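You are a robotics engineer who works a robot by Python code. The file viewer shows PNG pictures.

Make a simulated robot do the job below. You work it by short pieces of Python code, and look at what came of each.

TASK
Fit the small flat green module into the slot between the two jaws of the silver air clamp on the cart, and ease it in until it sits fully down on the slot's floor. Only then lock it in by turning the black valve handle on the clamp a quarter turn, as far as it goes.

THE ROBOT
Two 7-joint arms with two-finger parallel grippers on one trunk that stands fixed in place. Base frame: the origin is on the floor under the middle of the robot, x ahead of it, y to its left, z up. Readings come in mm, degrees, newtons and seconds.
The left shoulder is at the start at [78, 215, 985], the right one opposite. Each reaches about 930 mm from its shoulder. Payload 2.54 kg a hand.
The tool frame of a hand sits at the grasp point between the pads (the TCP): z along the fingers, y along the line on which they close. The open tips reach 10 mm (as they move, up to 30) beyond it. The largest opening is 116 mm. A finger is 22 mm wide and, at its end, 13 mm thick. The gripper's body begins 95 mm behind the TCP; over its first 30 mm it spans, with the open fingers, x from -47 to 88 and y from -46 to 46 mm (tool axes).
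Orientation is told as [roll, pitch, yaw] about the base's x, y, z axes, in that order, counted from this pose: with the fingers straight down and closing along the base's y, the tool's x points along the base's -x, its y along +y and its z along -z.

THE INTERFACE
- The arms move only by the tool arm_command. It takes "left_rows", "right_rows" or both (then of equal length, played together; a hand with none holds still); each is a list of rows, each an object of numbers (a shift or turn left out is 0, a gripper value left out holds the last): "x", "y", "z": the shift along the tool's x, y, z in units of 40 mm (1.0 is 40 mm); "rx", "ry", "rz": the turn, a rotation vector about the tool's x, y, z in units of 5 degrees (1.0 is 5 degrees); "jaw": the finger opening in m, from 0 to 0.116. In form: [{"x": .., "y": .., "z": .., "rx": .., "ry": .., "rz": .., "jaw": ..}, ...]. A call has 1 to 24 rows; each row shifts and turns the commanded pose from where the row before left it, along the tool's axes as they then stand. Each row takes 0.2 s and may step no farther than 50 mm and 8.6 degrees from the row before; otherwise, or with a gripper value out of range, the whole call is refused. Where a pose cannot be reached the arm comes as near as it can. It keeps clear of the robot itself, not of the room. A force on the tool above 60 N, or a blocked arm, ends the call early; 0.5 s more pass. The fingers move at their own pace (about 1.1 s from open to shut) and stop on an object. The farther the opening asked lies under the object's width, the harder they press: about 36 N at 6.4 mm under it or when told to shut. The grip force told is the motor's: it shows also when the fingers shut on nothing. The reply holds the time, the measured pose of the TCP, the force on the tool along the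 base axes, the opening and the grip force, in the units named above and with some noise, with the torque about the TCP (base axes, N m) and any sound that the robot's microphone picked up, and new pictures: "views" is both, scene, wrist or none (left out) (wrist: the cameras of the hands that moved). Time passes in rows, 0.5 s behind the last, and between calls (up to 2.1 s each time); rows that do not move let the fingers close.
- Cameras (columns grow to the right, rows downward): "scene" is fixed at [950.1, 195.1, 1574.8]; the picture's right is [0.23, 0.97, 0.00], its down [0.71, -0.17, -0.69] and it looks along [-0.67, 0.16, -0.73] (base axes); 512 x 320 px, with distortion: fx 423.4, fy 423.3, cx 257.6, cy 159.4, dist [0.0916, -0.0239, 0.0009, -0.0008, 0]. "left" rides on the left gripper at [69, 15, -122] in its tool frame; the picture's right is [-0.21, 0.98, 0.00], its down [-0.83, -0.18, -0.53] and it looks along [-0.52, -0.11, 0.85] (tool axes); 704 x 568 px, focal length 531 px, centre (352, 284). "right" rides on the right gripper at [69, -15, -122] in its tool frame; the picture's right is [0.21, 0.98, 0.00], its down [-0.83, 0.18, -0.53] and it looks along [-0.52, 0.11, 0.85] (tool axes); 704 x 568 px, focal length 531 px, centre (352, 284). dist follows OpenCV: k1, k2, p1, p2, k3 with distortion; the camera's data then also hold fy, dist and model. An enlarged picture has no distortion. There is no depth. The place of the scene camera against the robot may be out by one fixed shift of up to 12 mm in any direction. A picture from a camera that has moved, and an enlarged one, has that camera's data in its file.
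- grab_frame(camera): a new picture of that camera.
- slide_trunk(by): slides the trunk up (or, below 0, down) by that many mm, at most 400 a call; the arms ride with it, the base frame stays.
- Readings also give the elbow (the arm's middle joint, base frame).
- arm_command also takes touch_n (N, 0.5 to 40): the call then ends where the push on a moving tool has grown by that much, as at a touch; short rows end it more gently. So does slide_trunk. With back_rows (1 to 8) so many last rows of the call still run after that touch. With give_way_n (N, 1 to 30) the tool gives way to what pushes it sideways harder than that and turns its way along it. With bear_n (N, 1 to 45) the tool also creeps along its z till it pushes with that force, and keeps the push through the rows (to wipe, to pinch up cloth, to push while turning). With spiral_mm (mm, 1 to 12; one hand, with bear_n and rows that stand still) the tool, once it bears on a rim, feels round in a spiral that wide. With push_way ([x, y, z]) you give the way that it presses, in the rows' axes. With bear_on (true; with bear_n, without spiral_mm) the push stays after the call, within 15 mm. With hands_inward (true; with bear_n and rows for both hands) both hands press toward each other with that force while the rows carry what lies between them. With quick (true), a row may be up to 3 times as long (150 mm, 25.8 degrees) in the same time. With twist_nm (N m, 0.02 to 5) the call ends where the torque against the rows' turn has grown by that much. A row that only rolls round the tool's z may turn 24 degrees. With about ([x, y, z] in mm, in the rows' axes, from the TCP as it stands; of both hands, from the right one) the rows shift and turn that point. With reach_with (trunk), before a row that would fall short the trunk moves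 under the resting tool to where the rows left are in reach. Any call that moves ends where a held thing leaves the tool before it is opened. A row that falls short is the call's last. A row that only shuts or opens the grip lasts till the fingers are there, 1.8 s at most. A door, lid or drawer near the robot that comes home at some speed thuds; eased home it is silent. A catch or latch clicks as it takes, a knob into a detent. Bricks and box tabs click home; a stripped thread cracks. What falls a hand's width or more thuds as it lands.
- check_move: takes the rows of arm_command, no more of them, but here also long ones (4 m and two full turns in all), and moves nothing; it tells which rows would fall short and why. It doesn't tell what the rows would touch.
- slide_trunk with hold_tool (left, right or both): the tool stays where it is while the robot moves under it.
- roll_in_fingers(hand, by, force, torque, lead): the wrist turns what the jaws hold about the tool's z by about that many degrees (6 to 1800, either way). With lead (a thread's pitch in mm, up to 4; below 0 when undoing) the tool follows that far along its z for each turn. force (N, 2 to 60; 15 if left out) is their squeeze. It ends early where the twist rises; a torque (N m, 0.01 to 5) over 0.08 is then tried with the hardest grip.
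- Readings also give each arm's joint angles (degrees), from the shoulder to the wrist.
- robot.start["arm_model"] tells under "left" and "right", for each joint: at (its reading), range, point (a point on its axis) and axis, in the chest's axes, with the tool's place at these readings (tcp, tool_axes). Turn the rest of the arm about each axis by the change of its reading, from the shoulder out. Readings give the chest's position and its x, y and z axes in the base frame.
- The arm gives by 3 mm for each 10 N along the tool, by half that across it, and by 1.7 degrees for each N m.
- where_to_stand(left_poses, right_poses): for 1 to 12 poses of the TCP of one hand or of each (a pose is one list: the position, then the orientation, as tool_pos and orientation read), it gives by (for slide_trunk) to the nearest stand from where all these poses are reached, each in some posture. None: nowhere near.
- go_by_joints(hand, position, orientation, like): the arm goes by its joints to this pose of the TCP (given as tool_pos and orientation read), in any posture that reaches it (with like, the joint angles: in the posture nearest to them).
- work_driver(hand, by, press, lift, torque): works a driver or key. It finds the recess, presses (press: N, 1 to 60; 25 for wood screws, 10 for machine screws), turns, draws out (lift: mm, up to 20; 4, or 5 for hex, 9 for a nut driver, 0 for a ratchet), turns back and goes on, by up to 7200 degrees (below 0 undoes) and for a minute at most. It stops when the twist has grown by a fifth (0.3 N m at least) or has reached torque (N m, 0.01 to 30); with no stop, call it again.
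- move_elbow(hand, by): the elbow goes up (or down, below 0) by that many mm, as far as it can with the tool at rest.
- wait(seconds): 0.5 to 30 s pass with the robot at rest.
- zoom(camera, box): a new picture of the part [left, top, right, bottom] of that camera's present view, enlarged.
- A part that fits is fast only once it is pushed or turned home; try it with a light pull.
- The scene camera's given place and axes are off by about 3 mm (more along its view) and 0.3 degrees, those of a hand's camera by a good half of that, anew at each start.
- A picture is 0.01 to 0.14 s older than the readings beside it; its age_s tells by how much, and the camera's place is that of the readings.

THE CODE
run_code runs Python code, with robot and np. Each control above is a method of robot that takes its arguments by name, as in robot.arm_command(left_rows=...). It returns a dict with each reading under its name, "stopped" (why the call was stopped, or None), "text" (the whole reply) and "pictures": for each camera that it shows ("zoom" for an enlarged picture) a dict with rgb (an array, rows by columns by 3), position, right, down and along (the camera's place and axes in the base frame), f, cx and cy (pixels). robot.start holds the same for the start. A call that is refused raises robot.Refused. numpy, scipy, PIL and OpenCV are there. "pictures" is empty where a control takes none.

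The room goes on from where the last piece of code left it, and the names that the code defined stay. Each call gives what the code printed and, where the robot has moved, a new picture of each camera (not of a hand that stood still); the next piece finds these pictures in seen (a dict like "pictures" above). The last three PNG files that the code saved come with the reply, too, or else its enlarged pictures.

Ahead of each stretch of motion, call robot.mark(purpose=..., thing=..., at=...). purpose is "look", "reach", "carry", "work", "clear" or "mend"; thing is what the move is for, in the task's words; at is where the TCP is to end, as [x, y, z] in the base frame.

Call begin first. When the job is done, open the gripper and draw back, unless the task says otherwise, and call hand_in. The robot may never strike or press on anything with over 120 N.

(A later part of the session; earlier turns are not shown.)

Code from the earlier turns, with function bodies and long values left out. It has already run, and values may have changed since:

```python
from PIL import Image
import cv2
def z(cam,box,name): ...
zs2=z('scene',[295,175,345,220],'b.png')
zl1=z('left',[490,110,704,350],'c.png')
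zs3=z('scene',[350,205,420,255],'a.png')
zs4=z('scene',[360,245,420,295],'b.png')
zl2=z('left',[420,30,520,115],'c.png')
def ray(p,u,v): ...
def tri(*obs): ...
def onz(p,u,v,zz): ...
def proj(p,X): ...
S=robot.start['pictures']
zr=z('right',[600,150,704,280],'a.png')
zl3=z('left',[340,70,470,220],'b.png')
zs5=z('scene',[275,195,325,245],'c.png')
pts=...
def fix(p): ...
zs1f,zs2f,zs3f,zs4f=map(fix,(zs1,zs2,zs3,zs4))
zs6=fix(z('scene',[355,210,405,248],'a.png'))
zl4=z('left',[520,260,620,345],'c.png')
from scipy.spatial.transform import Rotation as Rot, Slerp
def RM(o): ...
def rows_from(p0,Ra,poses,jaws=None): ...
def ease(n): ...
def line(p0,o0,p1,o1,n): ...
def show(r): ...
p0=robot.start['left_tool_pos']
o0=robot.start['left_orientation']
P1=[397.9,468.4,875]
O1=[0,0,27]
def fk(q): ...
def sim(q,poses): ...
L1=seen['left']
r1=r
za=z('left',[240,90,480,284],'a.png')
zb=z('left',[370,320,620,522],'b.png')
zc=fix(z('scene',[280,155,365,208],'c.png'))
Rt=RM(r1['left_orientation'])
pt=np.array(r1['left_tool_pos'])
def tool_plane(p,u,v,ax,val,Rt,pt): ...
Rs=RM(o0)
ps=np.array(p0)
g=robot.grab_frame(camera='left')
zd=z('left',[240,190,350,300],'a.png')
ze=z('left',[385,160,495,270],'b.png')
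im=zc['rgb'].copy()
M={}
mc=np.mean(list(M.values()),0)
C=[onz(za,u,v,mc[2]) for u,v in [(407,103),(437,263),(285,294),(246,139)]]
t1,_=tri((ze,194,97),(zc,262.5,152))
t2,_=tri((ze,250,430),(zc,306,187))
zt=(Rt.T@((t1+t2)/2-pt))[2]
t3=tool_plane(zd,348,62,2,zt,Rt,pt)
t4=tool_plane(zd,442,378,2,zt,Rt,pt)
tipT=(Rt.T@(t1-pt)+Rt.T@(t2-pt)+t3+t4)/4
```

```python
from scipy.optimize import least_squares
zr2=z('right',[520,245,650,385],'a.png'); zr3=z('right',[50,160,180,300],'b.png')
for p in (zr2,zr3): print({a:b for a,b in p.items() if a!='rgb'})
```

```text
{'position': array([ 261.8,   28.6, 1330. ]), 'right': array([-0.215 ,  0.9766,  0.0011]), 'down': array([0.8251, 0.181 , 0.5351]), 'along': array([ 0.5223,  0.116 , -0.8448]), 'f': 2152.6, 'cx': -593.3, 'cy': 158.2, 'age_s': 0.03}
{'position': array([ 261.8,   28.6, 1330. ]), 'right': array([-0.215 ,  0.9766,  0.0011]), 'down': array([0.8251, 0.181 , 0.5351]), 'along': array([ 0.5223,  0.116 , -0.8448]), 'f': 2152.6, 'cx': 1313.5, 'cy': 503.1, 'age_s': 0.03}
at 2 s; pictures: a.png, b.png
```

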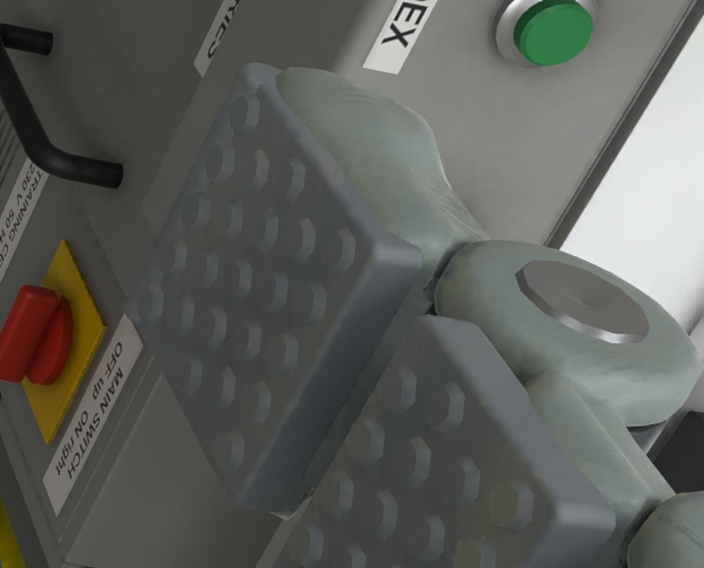

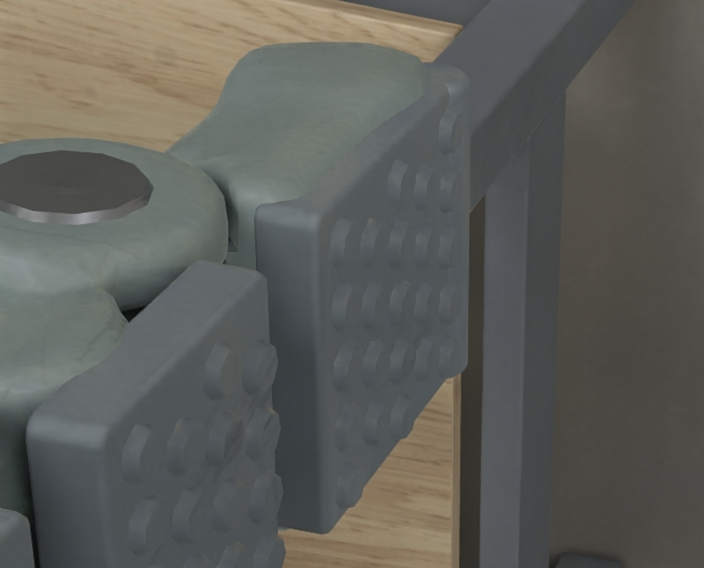

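```python
pr=np.array(robot.start['right_tool_pos']);Rr=RM(robot.start['right_orientation'])
VIEW={'L0':('left',ps,Rs),'L1':('left',pt,Rt),'R0':('right',pr,Rr),'S':('scene',None,np.eye(3))}
def unfix(p):
    q=dict(p);q['position']=np.array(S['scene']['position']);return q
OBS={}
def add(n,view,p,u,v): OBS.setdefault(n,[]).append((view,unfix(p) if view=='S' else p,u,v))
for n,(a,b,c) in pts.items(): add(n,'R0',zr,*a);add(n,'L0',zl3,*b);add(n,'S',zs5,*c)
for n,a,b,c in [('ma',(407,103),(337,161),(235,115)),('mb',(437,263),(436,311),(282.5,153)),('mc',(285,294),(288,427),(239,187)),('md',(246,139),(188,279),(191.5,149))]:
    add(n,'L1',za,*a);add(n,'L0',zl2,*b);add(n,'S',zs2,*c)
for n,a,b,c in [('b1',(111,123),(300,142),(49,110)),('b2',(604,222),(565,88),(291,60)),('r1',(174,315),(372,227),(157,177)),('r2',(102,463),(372,328),(210,286)),('lab1',(67,212),(300,200),(71,166)),('lab2',(41,407),(331,315),(160,286))]:
    add(n,'L1',zb,*a);add(n,'L0',zl1,*b);add(n,'S',zs3,*c)
for n,a,c in [('s1',(313,249),(180,81)),('s3',(211,438),(263,243)),('s4',(364,465),(376,219)),('movTL',(168,400),(215,229)),('fixBL',(242,264),(156,111)),('rail',(206,283),(168,164))]:
    add(n,'L1',zb,*a);add(n,'S',zs6,*c)
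for n,a,c in [('mk1',(345,394),(245,98)),('mk2',(423,380),(277,91)),('mk3',(424,394),(280,98)),('mk4',(346,407),(247,104))]:
    add(n,'L0',zl4,*a);add(n,'S',zs4,*c)
# fingertip corners: (view, pic,u,v, hand view, sx, sy, gap)
FO=[('L1',ze,194,97,'L1',1,1,36),('L1',ze,250,430,'L1',-1,1,36),('L1',zd,348,62,'L1',1,-1,36),('L1',zd,442,378,'L1',-1,-1,36),
('S',unfix(zc),262.5,152,'L1',1,1,36),('S',unfix(zc),306,187,'L1',-1,1,36),
('L0',zl1,381,152,'L0',1,1,116),('L0',zl1,381,325,'L0',-1,1,116),('L0',S['left'],150,258,'L0',1,-1,116),('L0',S['left'],181,312,'L0',-1,-1,116),
('R0',zr2,243,62,'R0',1,1,116),('R0',zr2,126,312,'R0',-1,1,116),('R0',zr3,469,72,'R0',1,-1,116),('R0',zr3,468,370,'R0',-1,-1,116)]
CI={'left':0,'right':6,'scene':12}
def corr(p,view,x):
    cam,_,R=VIEW[view];c=x[CI[cam]:CI[cam]+6];q=dict(p)
    dR=Rot.from_rotvec(R@np.radians(c[3:])).as_matrix()
    q['position']=np.array(p['position'])+R@c[:3]
    for k in('right','down','along'): q[k]=dR@np.array(p[k])
    return q
def BA():
    names=list(OBS);X0=[tri(*[(p,u,v) for _,p,u,v in OBS[n]])[0] for n in names]
    x0=np.r_[np.zeros(18),10,29.5,10.8,0.5,np.ravel(X0)]
    def res(x):
        r=[x[0:3]/1.8,x[3:6]/.17,x[6:9]/1.8,x[9:12]/.17,x[12:15]/6,x[15:18]/.3,[(x[18]-10)/.7,(x[19]-29.5)/1.5,(x[20]-10.8)/.3,(x[21]-.5)/.5]]
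        for i,n in enumerate(names):
            X=x[22+3*i:25+3*i]
            for vw,p,u,v in OBS[n]:
                q=corr(p,vw,x);r.append((proj(q,X)-[u,v])/q['f']*np.linalg.norm(X-q['position'])/0.5)
        for vw,p,u,v,hv,sx,sy,g in FO:
            X=VIEW[hv][1]+VIEW[hv][2]@np.array([sx*x[20],sy*(g/2+x[21]),x[18] if g>100 else x[19]])
            q=corr(p,vw,x);r.append((proj(q,X)-[u,v])/q['f']*np.linalg.norm(X-q['position'])/0.6)
        return np.concatenate(r)
    s=least_squares(res,x0);x=s.x
    print('cost',s.cost,len(s.fun));print(x[:18].reshape(3,6).round(2),x[18:22].round(2))
    return x,{n:x[22+3*i:25+3*i] for i,n in enumerate(names)},s
xb,PT,s=BA()
for n in PT: print(n,PT[n].round(1))
print(s.fun[-28:].round(1))
print('module',np.mean([PT[k] for k in('ma','mb','mc','md')],0))
```

```text
cost 24.61589186372376 198
[[ 3.27 -1.32 -1.56  0.38  0.44 -0.21]
 [ 2.38 -0.47 -1.14  0.04  0.19 -0.12]
 [-0.03 -2.46 -3.71 -0.14 -0.01  0.02]] [10.09 30.79 10.91  0.16]
blue [399.2 406.9 801.8]
green [474.  407.2 801.4]
R1 [374.6 363.5 793.5]
R2 [374.7 374.3 793.5]
R3 [424.5 374.3 793.7]
R4 [424.5 363.5 794. ]
I1 [449.7 363.5 793.7]
I2 [449.7 374.3 793.4]
ma [376.4 468.2 804. ]
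mb [395.  477.8 804.1]
mc [404.4 459.9 803.5]
md [385.8 450.4 803.1]
b1 [477.  512.2 807.4]
b2 [476.5 601.4 806.8]
r1 [512.9 535.2 811.5]
r2 [555.1 535.2 811.2]
lab1 [499.2 511.5 806.2]
lab2 [548.9 521.6 806.3]
s1 [486.2 549.4 817.3]
s3 [535.8 549.6 817.1]
s4 [535.8 579.7 816.9]
movTL [529.1 539.6 816.4]
fixBL [493.1 539.8 816.8]
rail [505.1 538.9 810.4]
mk1 [601.4 525.7 853.1]
mk2 [601.3 535.8 853. ]
mk3 [603.7 535.8 852.9]
mk4 [603.4 525.6 853.3]
[-0.1  0.4 -0.3 -0.4 -0.6  0.5 -0.9 -0.1 -0.7  0.  -1.  -0.5  0.6 -0.2
  0.7 -0.6  1.7 -1.6  0.5  2.   0.4  0.6  0.  -0.1 -0.1  0.2 -0.4 -0.5]
module [390.38425848 464.07789547 803.69136959]
at 2 s; pictures: none, as the robot has not moved
```

```python
def cur(r): return np.array(r['left_tool_pos'],float),list(r['left_orientation'])
p,o=cur(r1)
tgt=np.array([390.2,464.0,829.5])
n=7;e=ease(n);exy=np.r_[ease(5),1,1]
sl=Slerp([0,1],Rot.from_matrix([RM(o),RM([0,0,27])]))
poses=[(np.r_[p[:2]+(tgt[:2]-p[:2])*a,p[2]+(tgt[2]-p[2])*b],sl(min(a,1)).as_matrix()) for a,b in zip(exy,e)]
r2=robot.arm_command(left_rows=rows_from(p,RM(o),poses));show(r2)
za2=z('left',[240,120,480,314],'a.png')
zc2=z('scene',[285,170,355,214],'b.png')
for p in (za2,zc2): print({a:b for a,b in p.items() if a!='rgb'})
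```

```text
{'stopped': None, 'time_s': 4.2, 'left_tool_pos': [392.0, 467.5, 828.9], 'left_orientation': [0.2, 0.3, 26.9], 'left_contact_force': [0.0, -0.1, 0.4], 'left_wrist_torque': [0.0, 0.03, 0.0], 'left_finger_gap': 36.0, 'left_grasp_force': 0.2, 'left_joint angles': [15.1, 112.0, -17.0, 113.8, 109.3, -81.3, 43.0], 'left_elbow': [62.8, 545.5, 1114.8]}
{'position': array([323.5, 449.2, 952. ]), 'right': array([-0.249 ,  0.9685,  0.0011]), 'down': array([0.8216, 0.2107, 0.5296]), 'along': array([ 0.5127,  0.1327, -0.8482]), 'f': 1553.4, 'cx': 328.6, 'cy': 480.2, 'age_s': 0.045}
{'position': array([ 950.1,  195.1, 1574.8]), 'right': array([0.2301, 0.9732, 0.    ]), 'down': array([ 0.7076, -0.1673, -0.6865]), 'along': array([-0.6681,  0.1579, -0.7271]), 'f': 3079.7, 'cx': -196.1, 'cy': -76.4, 'age_s': 0.065}
at 4 s; pictures: scene, left, a.png, b.png
```

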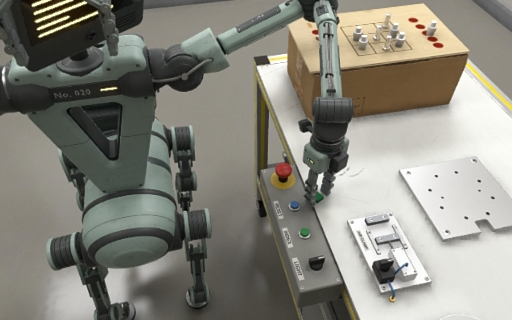

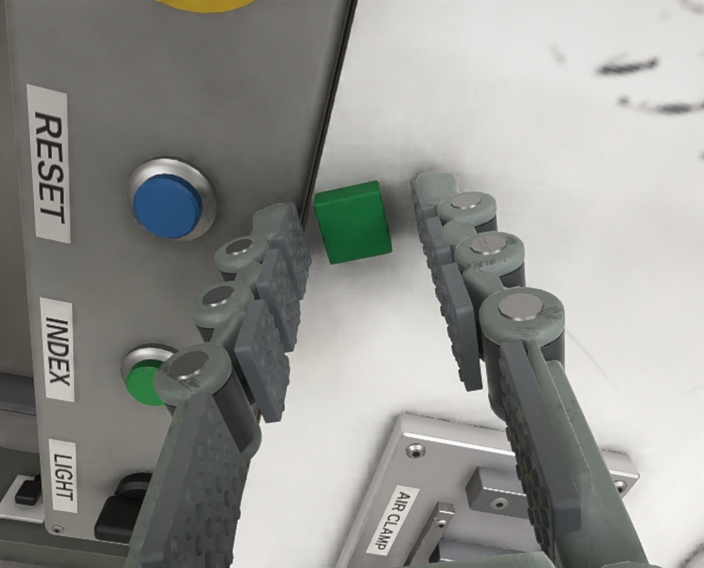

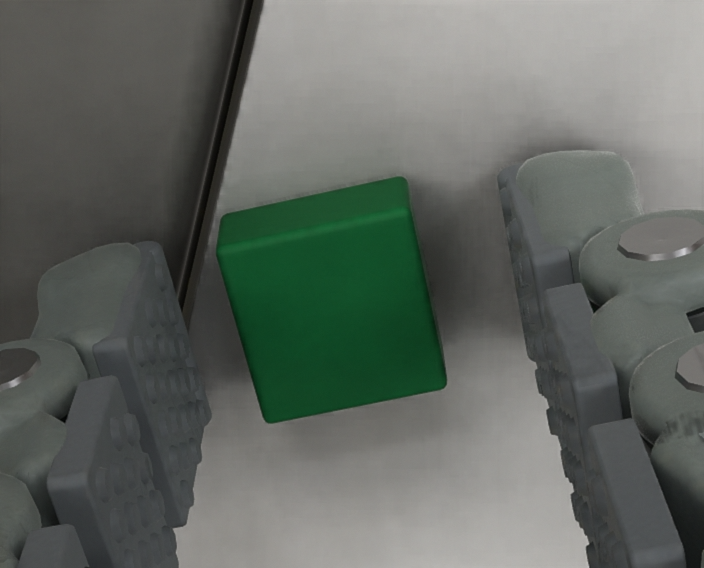

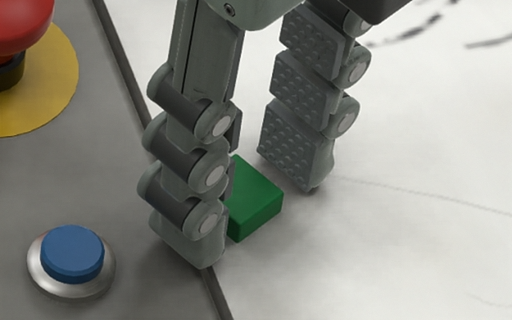

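```python
p2,o2=cur(r2);R2=RM(o2);VIEW['L2']=('left',p2,R2)
for n,a in [('ma',(410,207)),('mb',(448,388)),('mc',(265,424)),('md',(216,250))]: add(n,'L2',za2,*a)
add('b1','L2',seen['left'],415.5,451.5);add('blue','L2',seen['left'],163,206);add('blue','L1',L1,202,140)
FO+= [('S',zc2,257,149,'L2',1,1,36),('S',zc2,308,194,'L2',-1,1,36),('L2',za2,497,174,'L2',1,1,36),('L2',za2,529,360,'L2',-1,1,36),('L2',za2,159,242,'L2',1,-1,36),('L2',za2,212,420,'L2',-1,-1,36)]
xb,PT,s=BA()
for n in ('ma','mb','mc','md','b1','lab1','s1','s3','s4','fixBL','movTL','rail'): print(n,PT[n].round(1))
mc=np.mean([PT[k] for k in('ma','mb','mc','md')],0);print(mc,'in tool',R2.T@(mc-p2))
q=corr(za2,'L2',xb)
A=onz(q,410,207,mc[2])
for h in (7,8,9,10): print(h,proj(q,A-[0,0,h]).round(1))
print([tool_plane(q,u,v,2,(R2.T@(mc-p2))[2],R2,p2).round(1) for u,v in [(410,207),(448,388),(265,424),(216,250)]])
print([tool_plane(q,u,v,2,xb[19],R2,p2).round(1) for u,v in [(497,174),(529,360),(159,242),(212,420)]])
```

```text
cost 50.32291402935908 224
[[ 2.64 -1.18 -0.94  0.34  0.44 -0.26]
 [ 2.37 -0.53 -0.99  0.01  0.15 -0.12]
 [-1.24 -3.46 -3.2  -0.07 -0.11 -0.05]] [10.04 30.87 10.99  0.08]
ma [376.9 468.8 803.8]
mb [395.5 478.4 804.1]
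mc [404.9 460.5 803.6]
md [386.4 450.9 803.1]
b1 [477.4 512.8 807.4]
lab1 [499.6 512.1 805.8]
s1 [486.5 550.1 816.8]
s3 [536.1 550.3 816.6]
s4 [536.  580.4 816.4]
fixBL [493.4 540.5 816.3]
movTL [529.3 540.3 815.9]
rail [505.4 539.6 809.9]
[390.92608275 464.65813061 803.6464307 ] in tool [ 2.11121957 -2.13667338 25.25766539]
7 [407.3 182.2]
8 [407.  178.8]
9 [406.6 175.4]
10 [406.3 172.1]
[array([12.5,  8. , 25.3]), array([-9. ,  8.2, 25.3]), array([ -9.3, -12.3,  25.3]), array([ 12. , -12.5,  25.3])]
[array([11.9, 17.4, 30.9]), array([-10.4,  17.5,  30.9]), array([ 11.9, -19.2,  30.9]), array([-10.6, -19.1,  30.9])]
at 4 s; pictures: none, as the robot has not moved
```

```python
cmdP=np.array(P1)+(tgt-p_) if False else np.array([397.9,468.4,875])+ (np.array([390.2,464.0,829.5])-cur(r1)[0])
rows=[dict(x=0.4/40,y=-0.7/40,z=0.3/40,jaw=0.030),dict(x=0.4/40,y=-0.6/40,z=0.3/40,jaw=0.024),dict(jaw=0.0155)]
r3=robot.arm_command(left_rows=rows);show(r3)
cmdP=cmdP+RM([0,0,27])@np.array([0.8,-1.3,0.6]);print(cmdP)
za3=z('left',[240,120,480,314],'a.png')
zc3=z('scene',[285,170,355,214],'b.png')
```

```text
{'stopped': None, 'time_s': 5.5, 'left_tool_pos': [391.2, 464.0, 829.2], 'left_orientation': [0.2, 0.3, 26.9], 'left_contact_force': [0.1, -0.2, -0.2], 'left_wrist_torque': [0.02, 0.01, -0.02], 'left_finger_gap': 20.4, 'left_grasp_force': 23.1, 'left_joint angles': [15.1, 111.9, -17.0, 114.1, 109.2, -81.2, 43.4], 'left_elbow': [62.8, 545.5, 1114.8]}
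[390.97738243 464.47849912 829.2       ]
at 5 s; pictures: scene, left, a.png, b.png
```

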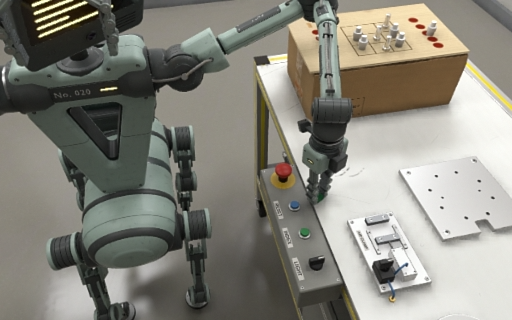

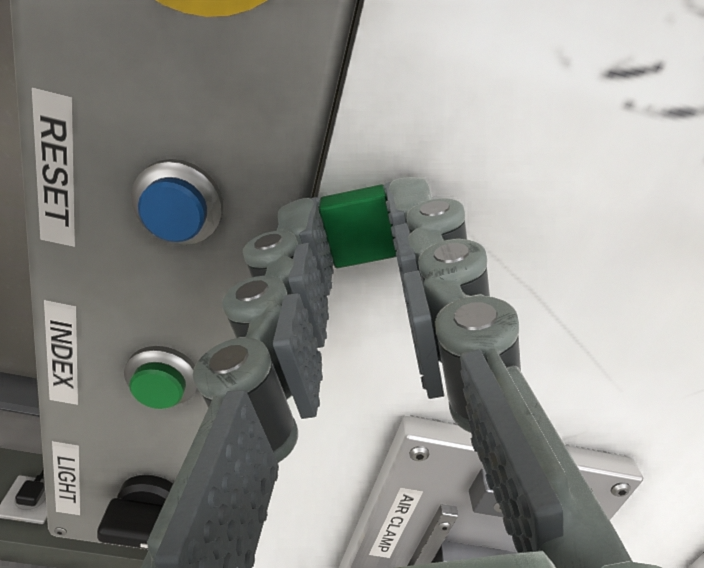

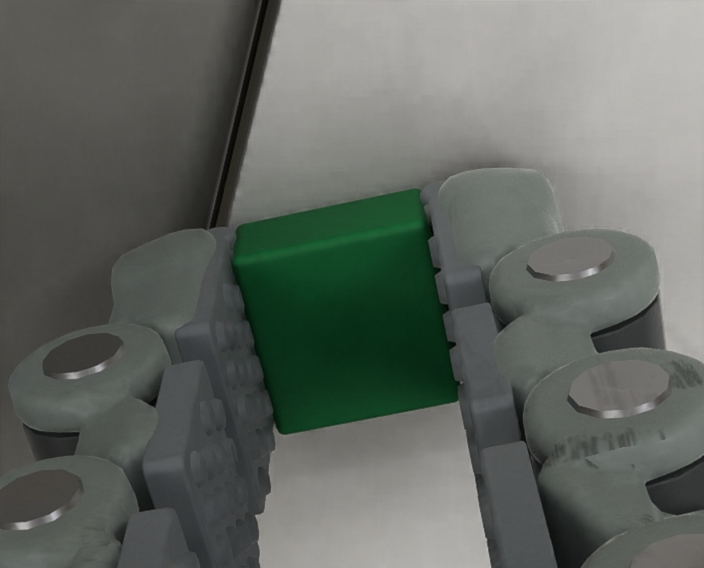

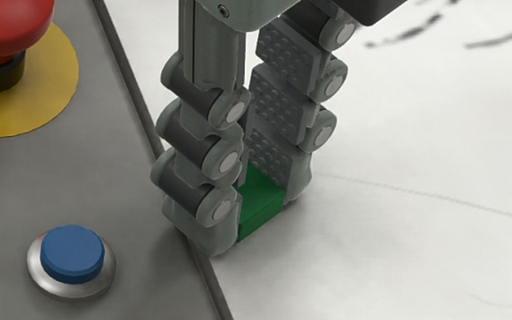

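```python
from math import comb
def bez(cp,oa,ob,n,rs=(0.1,0.9)):
    cp=np.array(cp,float);k=len(cp)-1;sl=Slerp([0,1],Rot.from_matrix([RM(oa),RM(ob)]));out=[]
    for s in ease(n):
        P=sum(comb(k,i)*s**i*(1-s)**(k-i)*cp[i] for i in range(k+1))
        a=np.clip((s-rs[0])/(rs[1]-rs[0]),0,1)
        out.append((P,sl(a).as_matrix()))
    return out
cmdO=[0,0,27]
H=np.array([508,565.3,857.])
poses=bez([cmdP,cmdP+[0,0,70],H+[0,0,40],H],cmdO,[0,0,0],13)
rows=rows_from(cmdP,RM(cmdO),poses)
robot.mark(purpose='carry',thing='small flat green module',at=[507,565,839])
r4=robot.arm_command(left_rows=rows);show(r4)
cmdP=H.copy();cmdO=[0,0,0]
za4=z('left',[220,90,520,332],'a.png')
zc4=z('scene',[345,195,415,250],'b.png')
for p in (za4,zc4): print({a:b for a,b in p.items() if a!='rgb'})
```

```text
{'stopped': None, 'time_s': 8.3, 'left_tool_pos': [506.4, 563.3, 856.2], 'left_orientation': [0.1, 0.2, 0.4], 'left_contact_force': [0.3, 0.1, 0.8], 'left_wrist_torque': [0.01, 0.02, -0.01], 'left_finger_gap': 20.4, 'left_grasp_force': 23.2, 'left_joint angles': [-27.4, 117.6, 16.0, 77.2, 117.0, -82.8, -3.7], 'left_elbow': [173.1, 522.7, 1126.5]}
{'position': array([438.9, 580.2, 978.1]), 'right': array([2.077e-01, 9.782e-01, 4.000e-04]), 'down': array([ 0.8296, -0.1763,  0.5298]), 'along': array([ 0.5183, -0.1097, -0.8481]), 'f': 1245.1, 'cx': 309.8, 'cy': 455.3, 'age_s': 0.03}
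{'position': array([ 950.1,  195.1, 1574.8]), 'right': array([0.2301, 0.9732, 0.    ]), 'down': array([ 0.7076, -0.1673, -0.6865]), 'along': array([-0.6681,  0.1579, -0.7271]), 'f': 2471.8, 'cx': -451.5, 'cy': -205.0, 'age_s': 0.049}
at 8 s; pictures: scene, left, a.png, b.png
```

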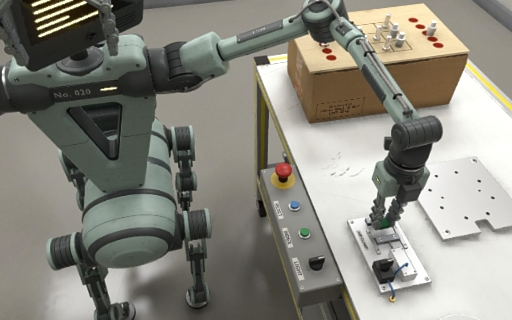

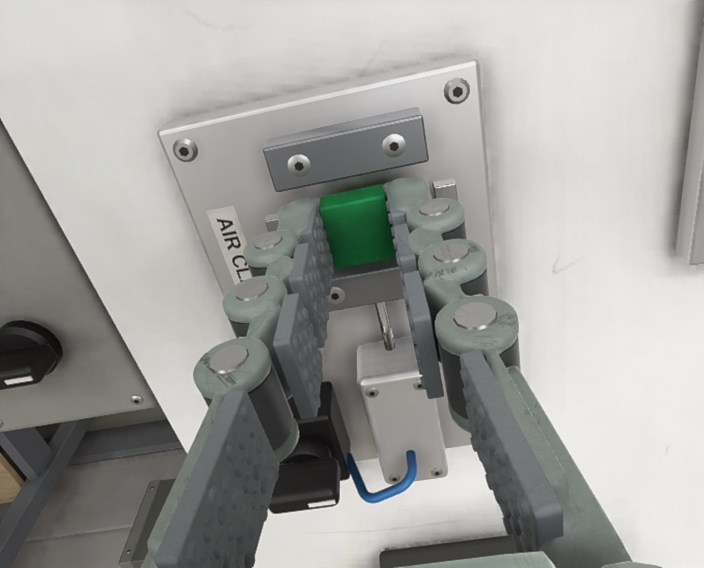

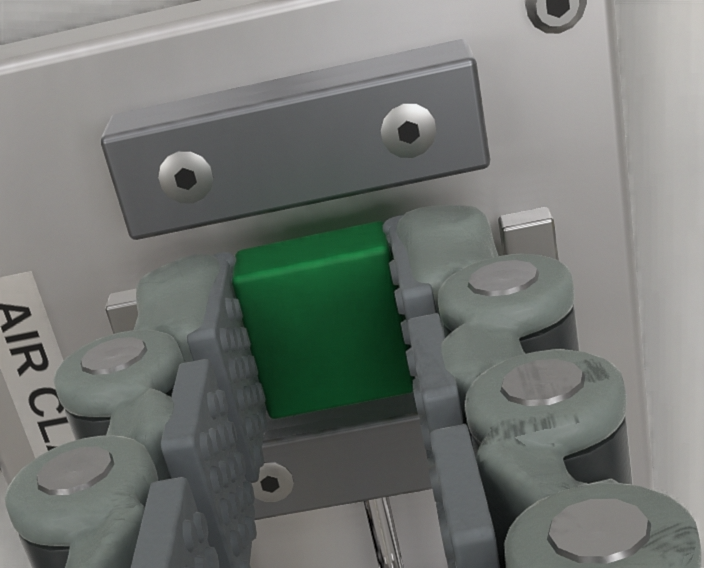

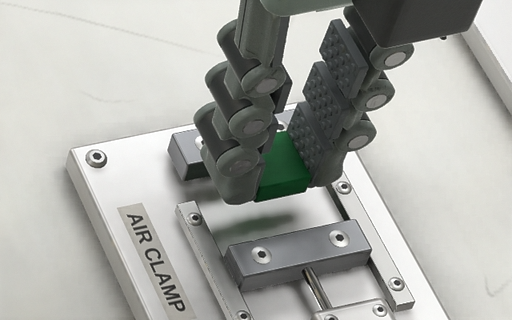

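```python
p4,o4=cur(r4);R4=RM(o4);VIEW['L4']=('left',p4,R4);L4=seen['left']
add('s1','L4',za4,185,179);add('s2','L4',za4,408,132);add('s2','S',zs6,290,58);add('s3','L4',za4,270,484)
add('b1','L4',L4,185,151.5);add('b2','L4',za4,557,5)
add('fixBL','L4',za4,131,239);add('fixBR','L4',za4,490,166);add('fixBR','S',zs6,336,74)
add('railR','L4',za4,501,229);add('railR','S',zs6,355,125)
add('hb','L4',za4,413,392);add('hb','S',zc4,308,173);add('hc','L4',za4,271,419);add('hc','S',zc4,257,184);add('ha','L4',za4,386,248);add('ha','S',zc4,283,131)
xb,PT,s=BA()
for n in ('b1','b2','lab1','lab2','s1','s2','s3','s4','fixBL','fixBR','movTL','rail','railR','ha','hb','hc','mk1','mk2','mk3','mk4'): print(n,PT[n].round(1))
q=corr(za4,'L4',xb)
zz=np.mean([PT[k][2] for k in('ha','hb','hc')])
print([onz(q,u,v,zz).round(1) for u,v in [(386,248),(413,392),(271,419),(234,280)]])
print([onz(q,u,v,PT['fixBL'][2]).round(1) for u,v in [(131,239),(490,166)]])
zv=z('left',[250,400,400,521],'a.png');print({a:b for a,b in zv.items() if a!='rgb'})
Image.fromarray((255*(zv['rgb']/255.)**0.5).astype('uint8')).save('a.png')
zv2=z('scene',[365,250,405,285],'b.png');Image.fromarray((255*(zv2['rgb']/255.)**0.5).astype('uint8')).resize((1024,640),Image.LANCZOS).save('b.png')
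```

```text
cost 58.649833087591354 258
[[ 3.19 -1.12 -1.33  0.34  0.37 -0.19]
 [ 2.55 -0.41 -1.23  0.06  0.15 -0.09]
 [ 1.95 -4.67 -0.72 -0.1  -0.05 -0.11]] [10.1  31.27 11.03  0.22]
b1 [478.  512.8 807.2]
b2 [477.6 602.6 805.8]
lab1 [500.3 512.2 805.3]
lab2 [550.2 522.3 805.4]
s1 [487.3 550.1 816.7]
s2 [487.3 580.5 816.8]
s3 [537.3 550.4 816.5]
s4 [537.1 580.8 816.1]
fixBL [494.3 540.5 816.2]
fixBR [494.3 590.4 816. ]
movTL [530.3 540.5 815.5]
rail [506.2 539.8 809.5]
railR [506.2 591.4 809.7]
ha [497.3 574.8 829.6]
hb [517.6 574.7 831.6]
hc [517.8 554.9 831.6]
mk1 [602.8 526.4 852.3]
mk2 [602.8 536.5 852.2]
mk3 [605.1 536.5 852.1]
mk4 [604.8 526.2 852.5]
[array([496.9, 575.1, 830.9]), array([518.2, 575.1, 830.9]), array([518.5, 555.3, 830.9]), array([497.3, 555.2, 830.9])]
[array([494.6, 540.2, 816.2]), array([494.3, 590.5, 816.2])]
{'position': array([438.9, 580.2, 978.1]), 'right': array([2.077e-01, 9.782e-01, 4.000e-04]), 'down': array([ 0.8296, -0.1763,  0.5298]), 'along': array([ 0.5183, -0.1097, -0.8481]), 'f': 2490.1, 'cx': 478.7, 'cy': -544.4, 'age_s': 0.03}
at 8 s; pictures: a.png, b.png
```

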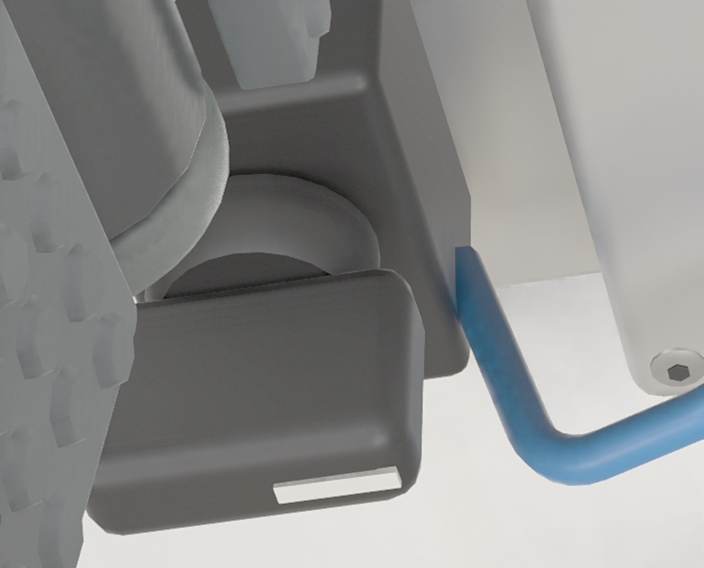

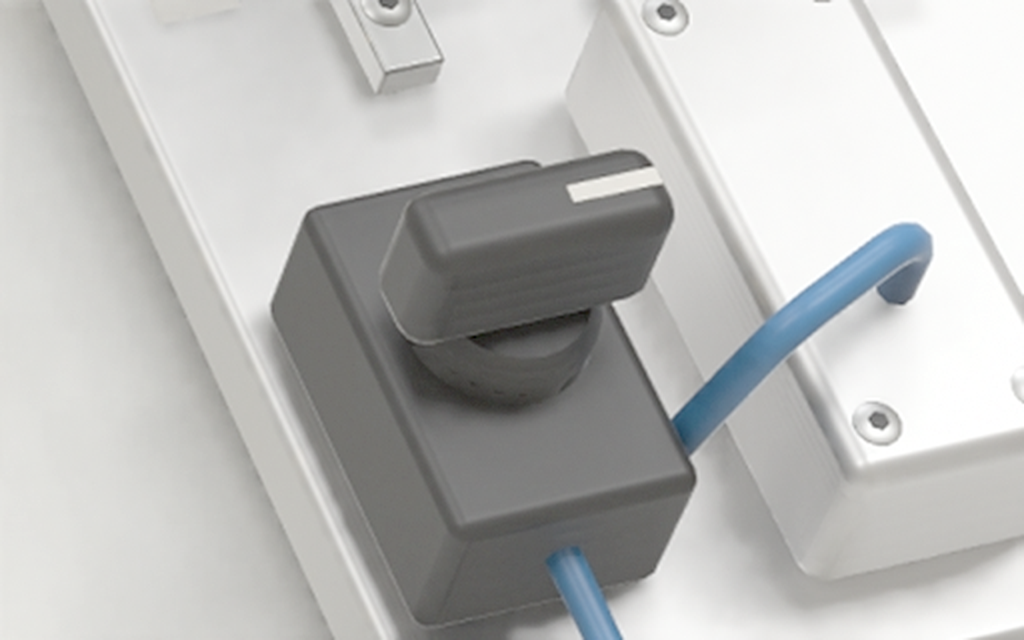

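```python
st=[2,4,4,3,2,1,1,0.8,0.8,0.8,0.8,0.8,0.8,0.8,0.8]
rows=[dict(z=d/40,x=(0.15/40 if i<3 else 0)) for i,d in enumerate(st)]
r5=robot.arm_command(left_rows=rows,touch_n=4);show(r5);print(r5['text'][:300])
za5=z('left',[220,110,520,352],'a.png')
zc5=z('scene',[350,205,410,250],'b.png')
for p in (za5,zc5): print({a:b for a,b in p.items() if a!='rgb'})
```

```text
{'stopped': "stopped in row 9 (left hand): the force on the tool changed by as much as was asked; the commanded pose now lies on the row's line, as far along as the tool got", 'time_s': 10.7, 'left_tool_pos': [507.3, 565.5, 841.5], 'left_orientation': [0.1, 0.2, 0.4], 'left_contact_force': [0.0, 0.2, 1.6], 'left_wrist_torque': [0.02, 0.06, -0.01], 'left_finger_gap': 20.4, 'left_grasp_force': 23.7, 'left_joint angles': [-28.4, 116.9, 15.8, 78.1, 116.3, -81.2, -3.3], 'left_elbow': [172.3, 525.0, 1118.4]}
time_s: 10.7
left_tool_pos: [507.3, 565.5, 841.5]
left_orientation: [0.1, 0.2, 0.4]
left_contact_force: [0.0, 0.2, 1.6]
left_wrist_torque: [0.02, 0.06, -0.01]
left_finger_gap: 20.4
left_grasp_force: 23.7
left_joint angles: [-28.4, 116.9, 15.8, 78.1, 116.3, -81.2, -3.3]
left_elbow: [172.3, 525.0, 111
{'position': array([438. , 579.9, 963. ]), 'right': array([ 2.077e-01,  9.782e-01, -5.000e-04]), 'down': array([ 0.8286, -0.1757,  0.5315]), 'along': array([ 0.5198, -0.1108, -0.8471]), 'f': 1245.1, 'cx': 309.8, 'cy': 408.4, 'age_s': 0.038}
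{'position': array([ 950.1,  195.1, 1574.8]), 'right': array([0.2301, 0.9732, 0.    ]), 'down': array([ 0.7076, -0.1673, -0.6865]), 'along': array([-0.6681,  0.1579, -0.7271]), 'f': 3024.6, 'cx': -609.6, 'cy': -321.8, 'age_s': 0.091}
at 11 s; pictures: scene, left, a.png, b.png
```

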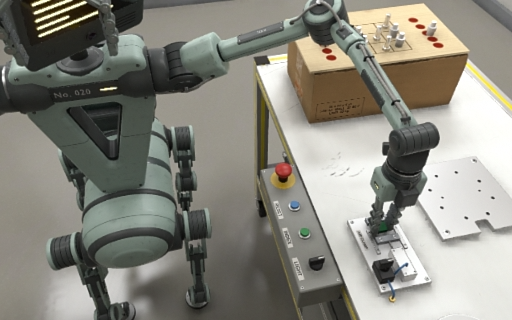

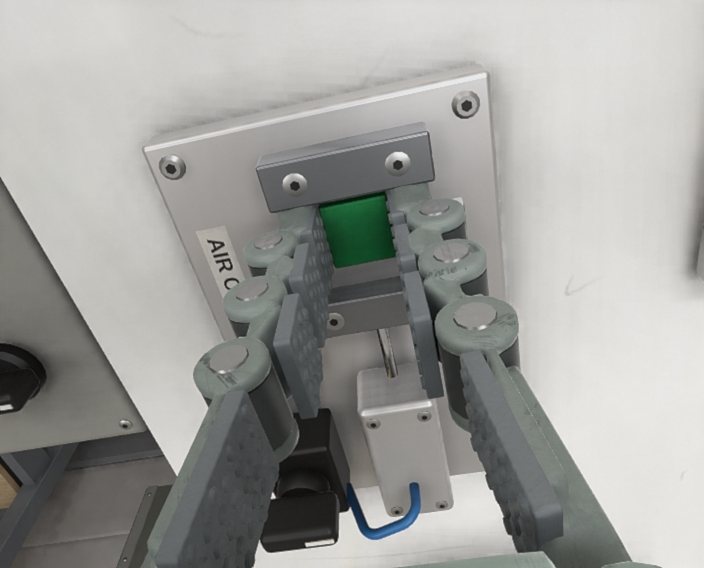

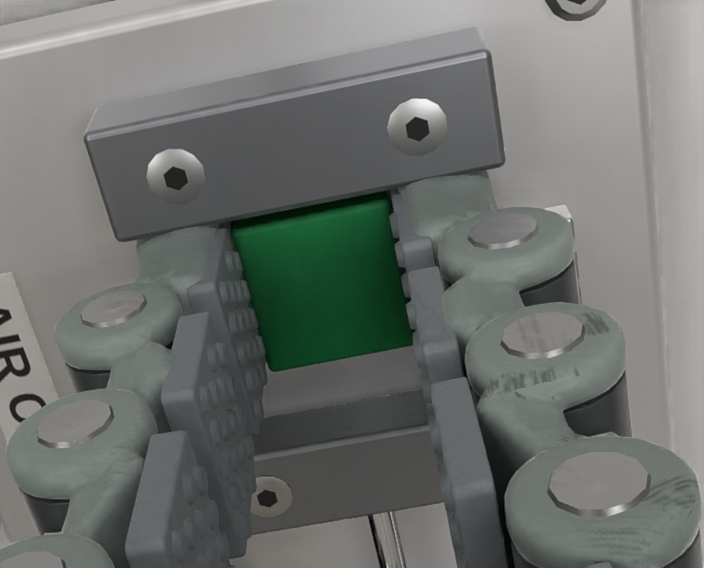

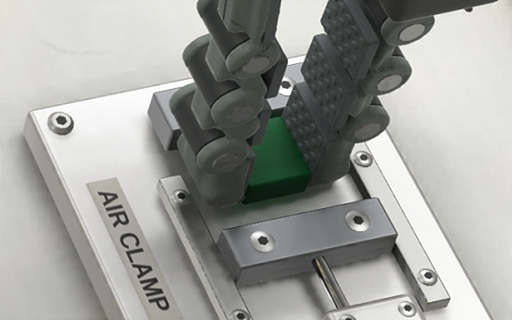

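```python
p5,o5=cur(r5);R5=RM(o5);VIEW['L5']=('left',p5,R5);L5=seen['left']
zc6=z('scene',[366,215,400,237],'b.png');print({a:b for a,b in zc6.items() if a in('f','cx','cy')})
Image.fromarray((255*(zc6['rgb']/255.)**0.7).astype('uint8')).resize((1024,640),Image.LANCZOS).save('b.png')
Image.fromarray((255*(zc5['rgb']/255.)**0.7).astype('uint8')).crop((140,80,396,280)).resize((1024,800),Image.LANCZOS).save('c.png')
q=corr(za5,'L5',xb);qs=corr(zc5,'S',xb)
for n,a,b in [('hb',(413,345),(308,176)),('hc',(271,372),(246,189)),('s3',(267,498),(263,241)),('s2',(417,128),(286,85))]:
    print(n,tri((q,*a),(qs,*b)))
```

```text
{'f': 6170.6, 'cx': -1554.3, 'cy': -801.3}
hb (array([518.36257278, 574.42481857, 814.37913247]), [array([-0.1, -0.2, -0. ]), array([0.1, 0.2, 0. ])])
hc (array([518.48762196, 554.39504903, 814.61999769]), [array([-0.1, -0.2, -0. ]), array([0.1, 0.2, 0. ])])
s3 (array([537.74825728, 549.94796013, 817.35535208]), [array([0.1, 0.2, 0. ]), array([-0.1, -0.2, -0. ])])
s2 (array([487.50480086, 580.38940413, 816.87571825]), [array([0.2, 0.4, 0.1]), array([-0.2, -0.4, -0.1])])
at 11 s; pictures: b.png, c.png
```

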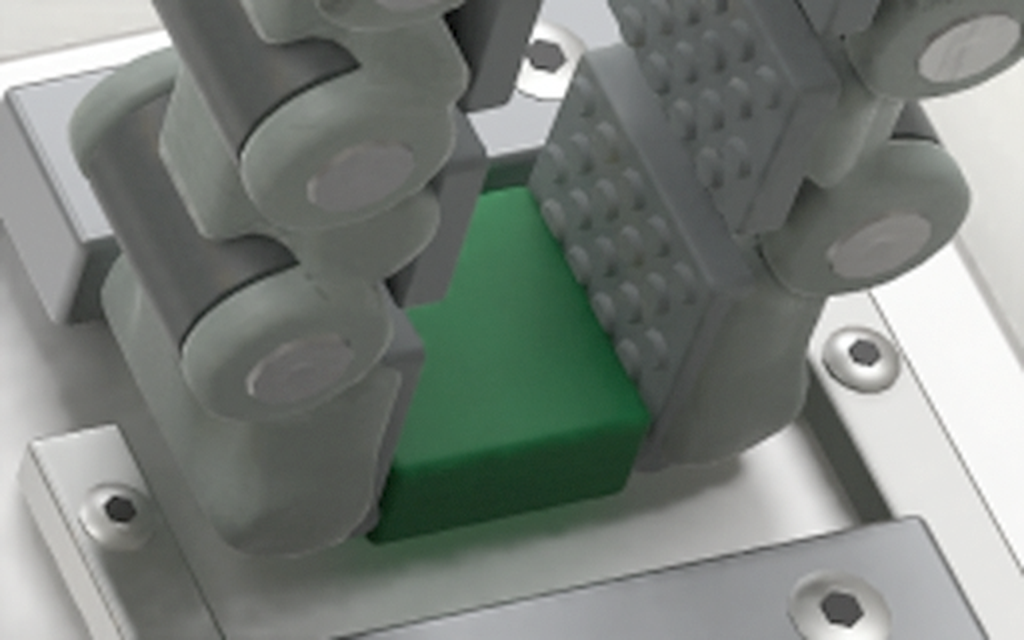

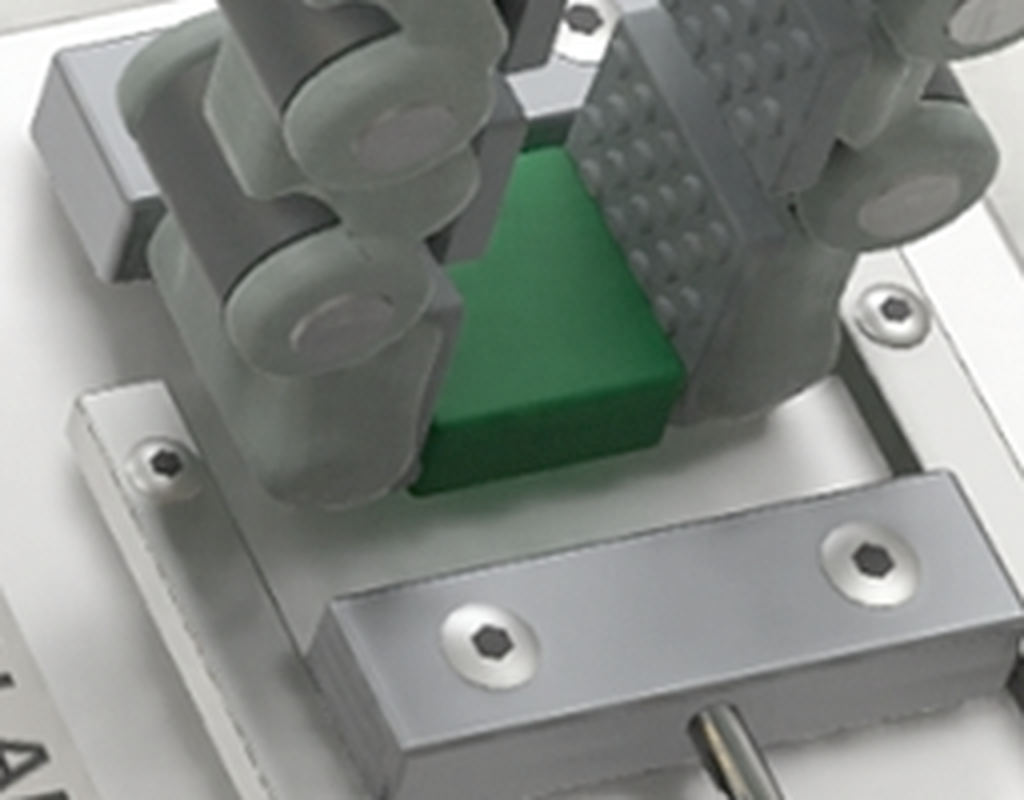

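```python
qv=corr(zv,'L4',xb);qs=corr(zv2,'S',xb);q0=corr(zl4,'L0',xb)
for n,obs in [('mk1',[(qv,273,486),(qs,567/2,186/2),(q0,345,394)]),('mk4',[(qv,279,503),(qs,573/2,202/2),(q0,346,407)]),('mk3',[(qv,402,487),(qs,662/2,183/2),(q0,424,394)]),
  ('bodyNR',[(qv,372,90),(qs,537/2,160/2),(q0,360,170)]),('bodyNL',[(qs,305/2,212/2),(q0,152,208)])]:
    print(n,tri(*obs))
for zz in (826,828):
    B=[onz(qs,u/2,v/2,zz) for u,v in [(305,212),(537,160),(697,474),(452,532)]];print(np.round(B,1),np.mean(B,0))
print('handle top',[onz(qs,u/2,v/2,851).round(1) for u,v in [(405,200),(637,148),(674,200),(437,258)]])
print([onz(q0,u,v,851).round(1) for u,v in [(215,437),(427,402)]],[onz(qv,u,v,851).round(1) for u,v in [(97,535),(418,492)]])
print('base',[onz(qs,u/2,v/2,831).round(1) for u,v in [(412,348),(603,320)]],[onz(q0,u,v,831).round(1) for u,v in [(189,312),(347,290)]],[onz(qv,u,v,831).round(1) for u,v in [(145,298),(381,262)]])
print('cyl',tri((qv,678,372),(qs,877/2,420/2)))
p,o=cur(r5)
for yaw in (90,-90):
  for d in (-95,95):
    poses=[(p+[0,0,50],RM(o)),(np.array([604,523.5,895]),RM([0,0,yaw])),(np.array([604,523.5,872]),RM([0,0,yaw])),(np.array([604,523.5,872]),RM([0,0,yaw+d]))]
    print(yaw,d,robot.check_move(left_rows=rows_from(p,RM(o),poses))['text'])
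```

```text
mk1 (array([602.89074626, 526.23073895, 852.99222144]), [array([-0.4, -0.2, -0.4]), array([-0. ,  0.2,  0.1]), array([ 0.4, -0. ,  0.3])])
mk4 (array([604.85443015, 526.16761382, 853.14869726]), [array([-0.4, -0.2, -0.4]), array([0. , 0.4, 0.2]), array([ 0.4, -0.2,  0.3])])
mk3 (array([604.9155434 , 536.2114801 , 853.03504758]), [array([-0.4, -0.3, -0.5]), array([0. , 0.4, 0.2]), array([ 0.4, -0.1,  0.3])])
bodyNR (array([586.71481731, 536.7617562 , 827.1113774 ]), [array([-0.7, -0.3, -0.7]), array([0. , 0.4, 0.2]), array([ 0.7, -0.1,  0.5])])
bodyNL (array([586.51011393, 509.51884356, 826.4910581 ]), [array([-0. , -0.1, -0. ]), array([0. , 0.1, 0. ])])
[[586.3 509.8 826. ]
 [586.2 536.8 826. ]
 [624.4 537.  826. ]
 [624.6 509.3 826. ]] [605.38782687 523.20753642 826.        ]
[[587.2 508.9 828. ]
 [587.2 535.8 828. ]
 [625.3 536.1 828. ]
 [625.5 508.4 828. ]] [606.31462516 522.31785142 828.        ]
handle top [array([599.6, 509.8, 851. ]), array([599.6, 535.9, 851. ]), array([606.1, 537. , 851. ]), array([606.6, 510.2, 851. ])]
[array([607.4, 510. , 851. ]), array([607.4, 537.4, 851. ])] [array([609.9, 509.5, 851. ]), array([609.6, 536.8, 851. ])]
base [array([606.3, 512. , 831. ]), array([607.9, 533. , 831. ])] [array([601.5, 512.7, 831. ]), array([602.2, 533.7, 831. ])] [array([605.3, 512.4, 831. ]), array([604.9, 534. , 831. ])]
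cyl (array([625.07967642, 556.58622181, 830.23867733]), [array([-0.1, -0.4, -0.1]), array([0.1, 0.4, 0.1])])
90 -95 every row is in reach
90 95 every row is in reach
-90 -95 left hand would fall short: row 4 (row 4: joint 7 at its end (1 is at the shoulder); short by 0.0 mm and 14.0 degrees; another posture of the arm reaches the last pose; with reach_with the robot looks for a place from which the rows are in reach)
-90 95 every row is in reach
at 11 s; pictures: scene
```

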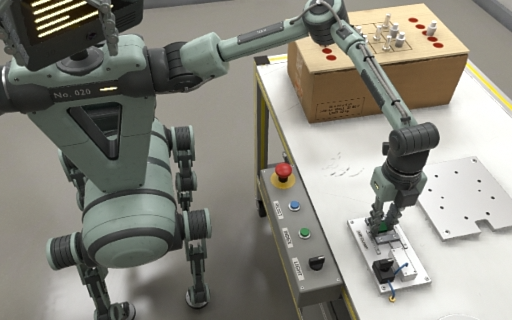

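```python
robot.mark(purpose='clear',thing='small flat green module',at=[507,565,877])
rows=[dict(jaw=0.0245)]+[dict(z=-d/40) for d in (3,8,12,12)]
r6=robot.arm_command(left_rows=rows);show(r6)
za6=z('left',[220,70,520,312],'a.png')
zc7=z('scene',[355,210,405,245],'b.png')
for p in (za6,zc7): print({a:b for a,b in p.items() if a!='rgb'})
```

```text
{'stopped': None, 'time_s': 12.6, 'left_tool_pos': [507.9, 564.7, 876.5], 'left_orientation': [0.1, 0.2, 0.4], 'left_contact_force': [-0.1, 0.2, 0.0], 'left_wrist_torque': [0.01, 0.01, -0.02], 'left_finger_gap': 24.7, 'left_grasp_force': 0.1, 'left_joint angles': [-26.1, 118.3, 16.7, 76.2, 117.4, -85.1, -4.1], 'left_elbow': [168.5, 521.4, 1130.6]}
{'position': array([437.9, 579.2, 997.7]), 'right': array([2.066e-01, 9.784e-01, 6.000e-04]), 'down': array([ 0.8291, -0.1754,  0.5309]), 'along': array([ 0.5195, -0.1091, -0.8475]), 'f': 1245.1, 'cx': 309.8, 'cy': 502.2, 'age_s': 0.042}
{'position': array([ 950.1,  195.1, 1574.8]), 'right': array([0.2301, 0.9732, 0.    ]), 'down': array([ 0.7076, -0.1673, -0.6865]), 'along': array([-0.6681,  0.1579, -0.7271]), 'f': 3886.8, 'cx': -856.7, 'cy': -459.1, 'age_s': 0.061}
at 13 s; pictures: scene, left, a.png, b.png
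```

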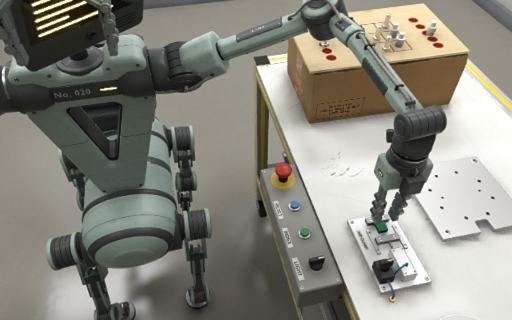

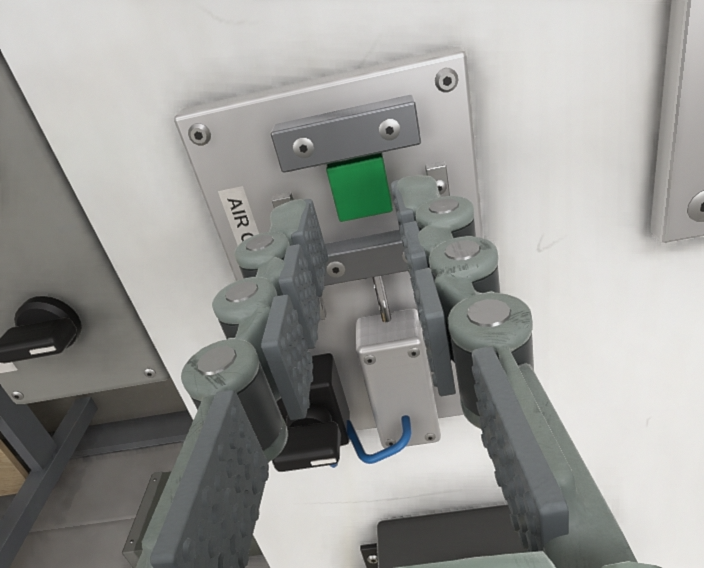

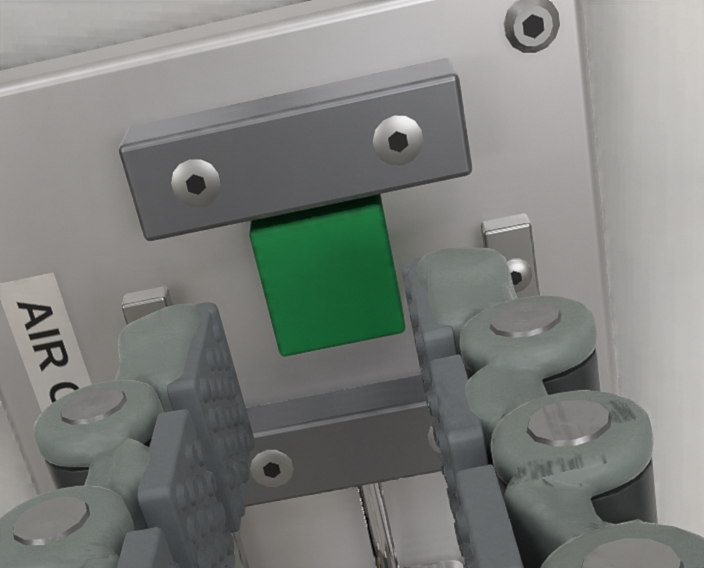

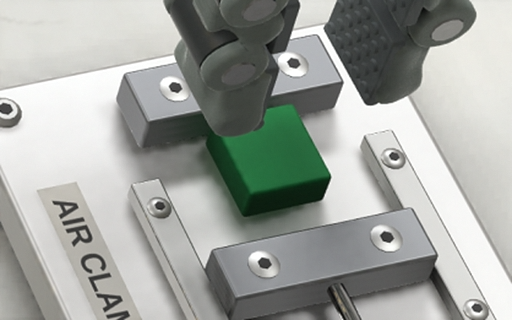

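```python
cmdP=np.array([507.6,565.3,876.4]);cmdO=[0,0,0]
H=np.array([604.3,523.2,890.])
poses=bez([cmdP,cmdP+[5,0,45],H+[-10,5,35],H],cmdO,[0,0,90],17,rs=(0,1))
print(np.round([p for p,_ in poses]))
rows=rows_from(cmdP,RM(cmdO),poses)
robot.mark(purpose='reach',thing='black valve handle',at=[604.3,523.2,873])
r7=robot.arm_command(left_rows=rows);show(r7)
cmdP=H.copy();cmdO=[0,0,90]
za7=z('left',[220,90,520,332],'a.png')
zc8=z('scene',[355,235,420,285],'b.png')
for p,n in ((za7,'a.png'),(zc8,'b.png')):
    print({a:b for a,b in p.items() if a!='rgb'});Image.fromarray((255*(p['rgb']/255.)**0.6).astype('uint8')).save(n)
```

```text
[[508. 565. 878.]
 [508. 565. 881.]
 [510. 565. 886.]
 [513. 564. 892.]
 [518. 561. 898.]
 [526. 558. 904.]
 [536. 554. 909.]
 [548. 549. 912.]
 [560. 543. 914.]
 [572. 538. 913.]
 [583. 533. 910.]
 [591. 529. 906.]
 [597. 527. 902.]
 [601. 525. 897.]
 [603. 524. 893.]
 [604. 523. 891.]
 [604. 523. 890.]]
{'stopped': None, 'time_s': 16.3, 'left_tool_pos': [603.8, 524.0, 889.1], 'left_orientation': [0.5, 0.0, 90.0], 'left_contact_force': [0.4, -0.3, -0.2], 'left_wrist_torque': [-0.01, -0.04, -0.04], 'left_finger_gap': 24.7, 'left_grasp_force': 0.1, 'left_joint angles': [-45.9, 135.3, 23.0, 56.4, 132.6, -83.7, 80.9], 'left_elbow': [276.2, 456.6, 1151.4]}
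{'position': array([ 589.6,  454.4, 1009.6]), 'right': array([-0.977 ,  0.2132,  0.0088]), 'down': array([0.1852, 0.8264, 0.5319]), 'along': array([ 0.1062,  0.5213, -0.8468]), 'f': 1245.1, 'cx': 309.8, 'cy': 455.3, 'age_s': 0.049}
{'position': array([ 950.1,  195.1, 1574.8]), 'right': array([0.2301, 0.9732, 0.    ]), 'down': array([ 0.7076, -0.1673, -0.6865]), 'along': array([-0.6681,  0.1579, -0.7271]), 'f': 2731.4, 'cx': -571.0, 'cy': -480.3, 'age_s': 0.035}
at 16 s; pictures: scene, left, a.png, b.png
```

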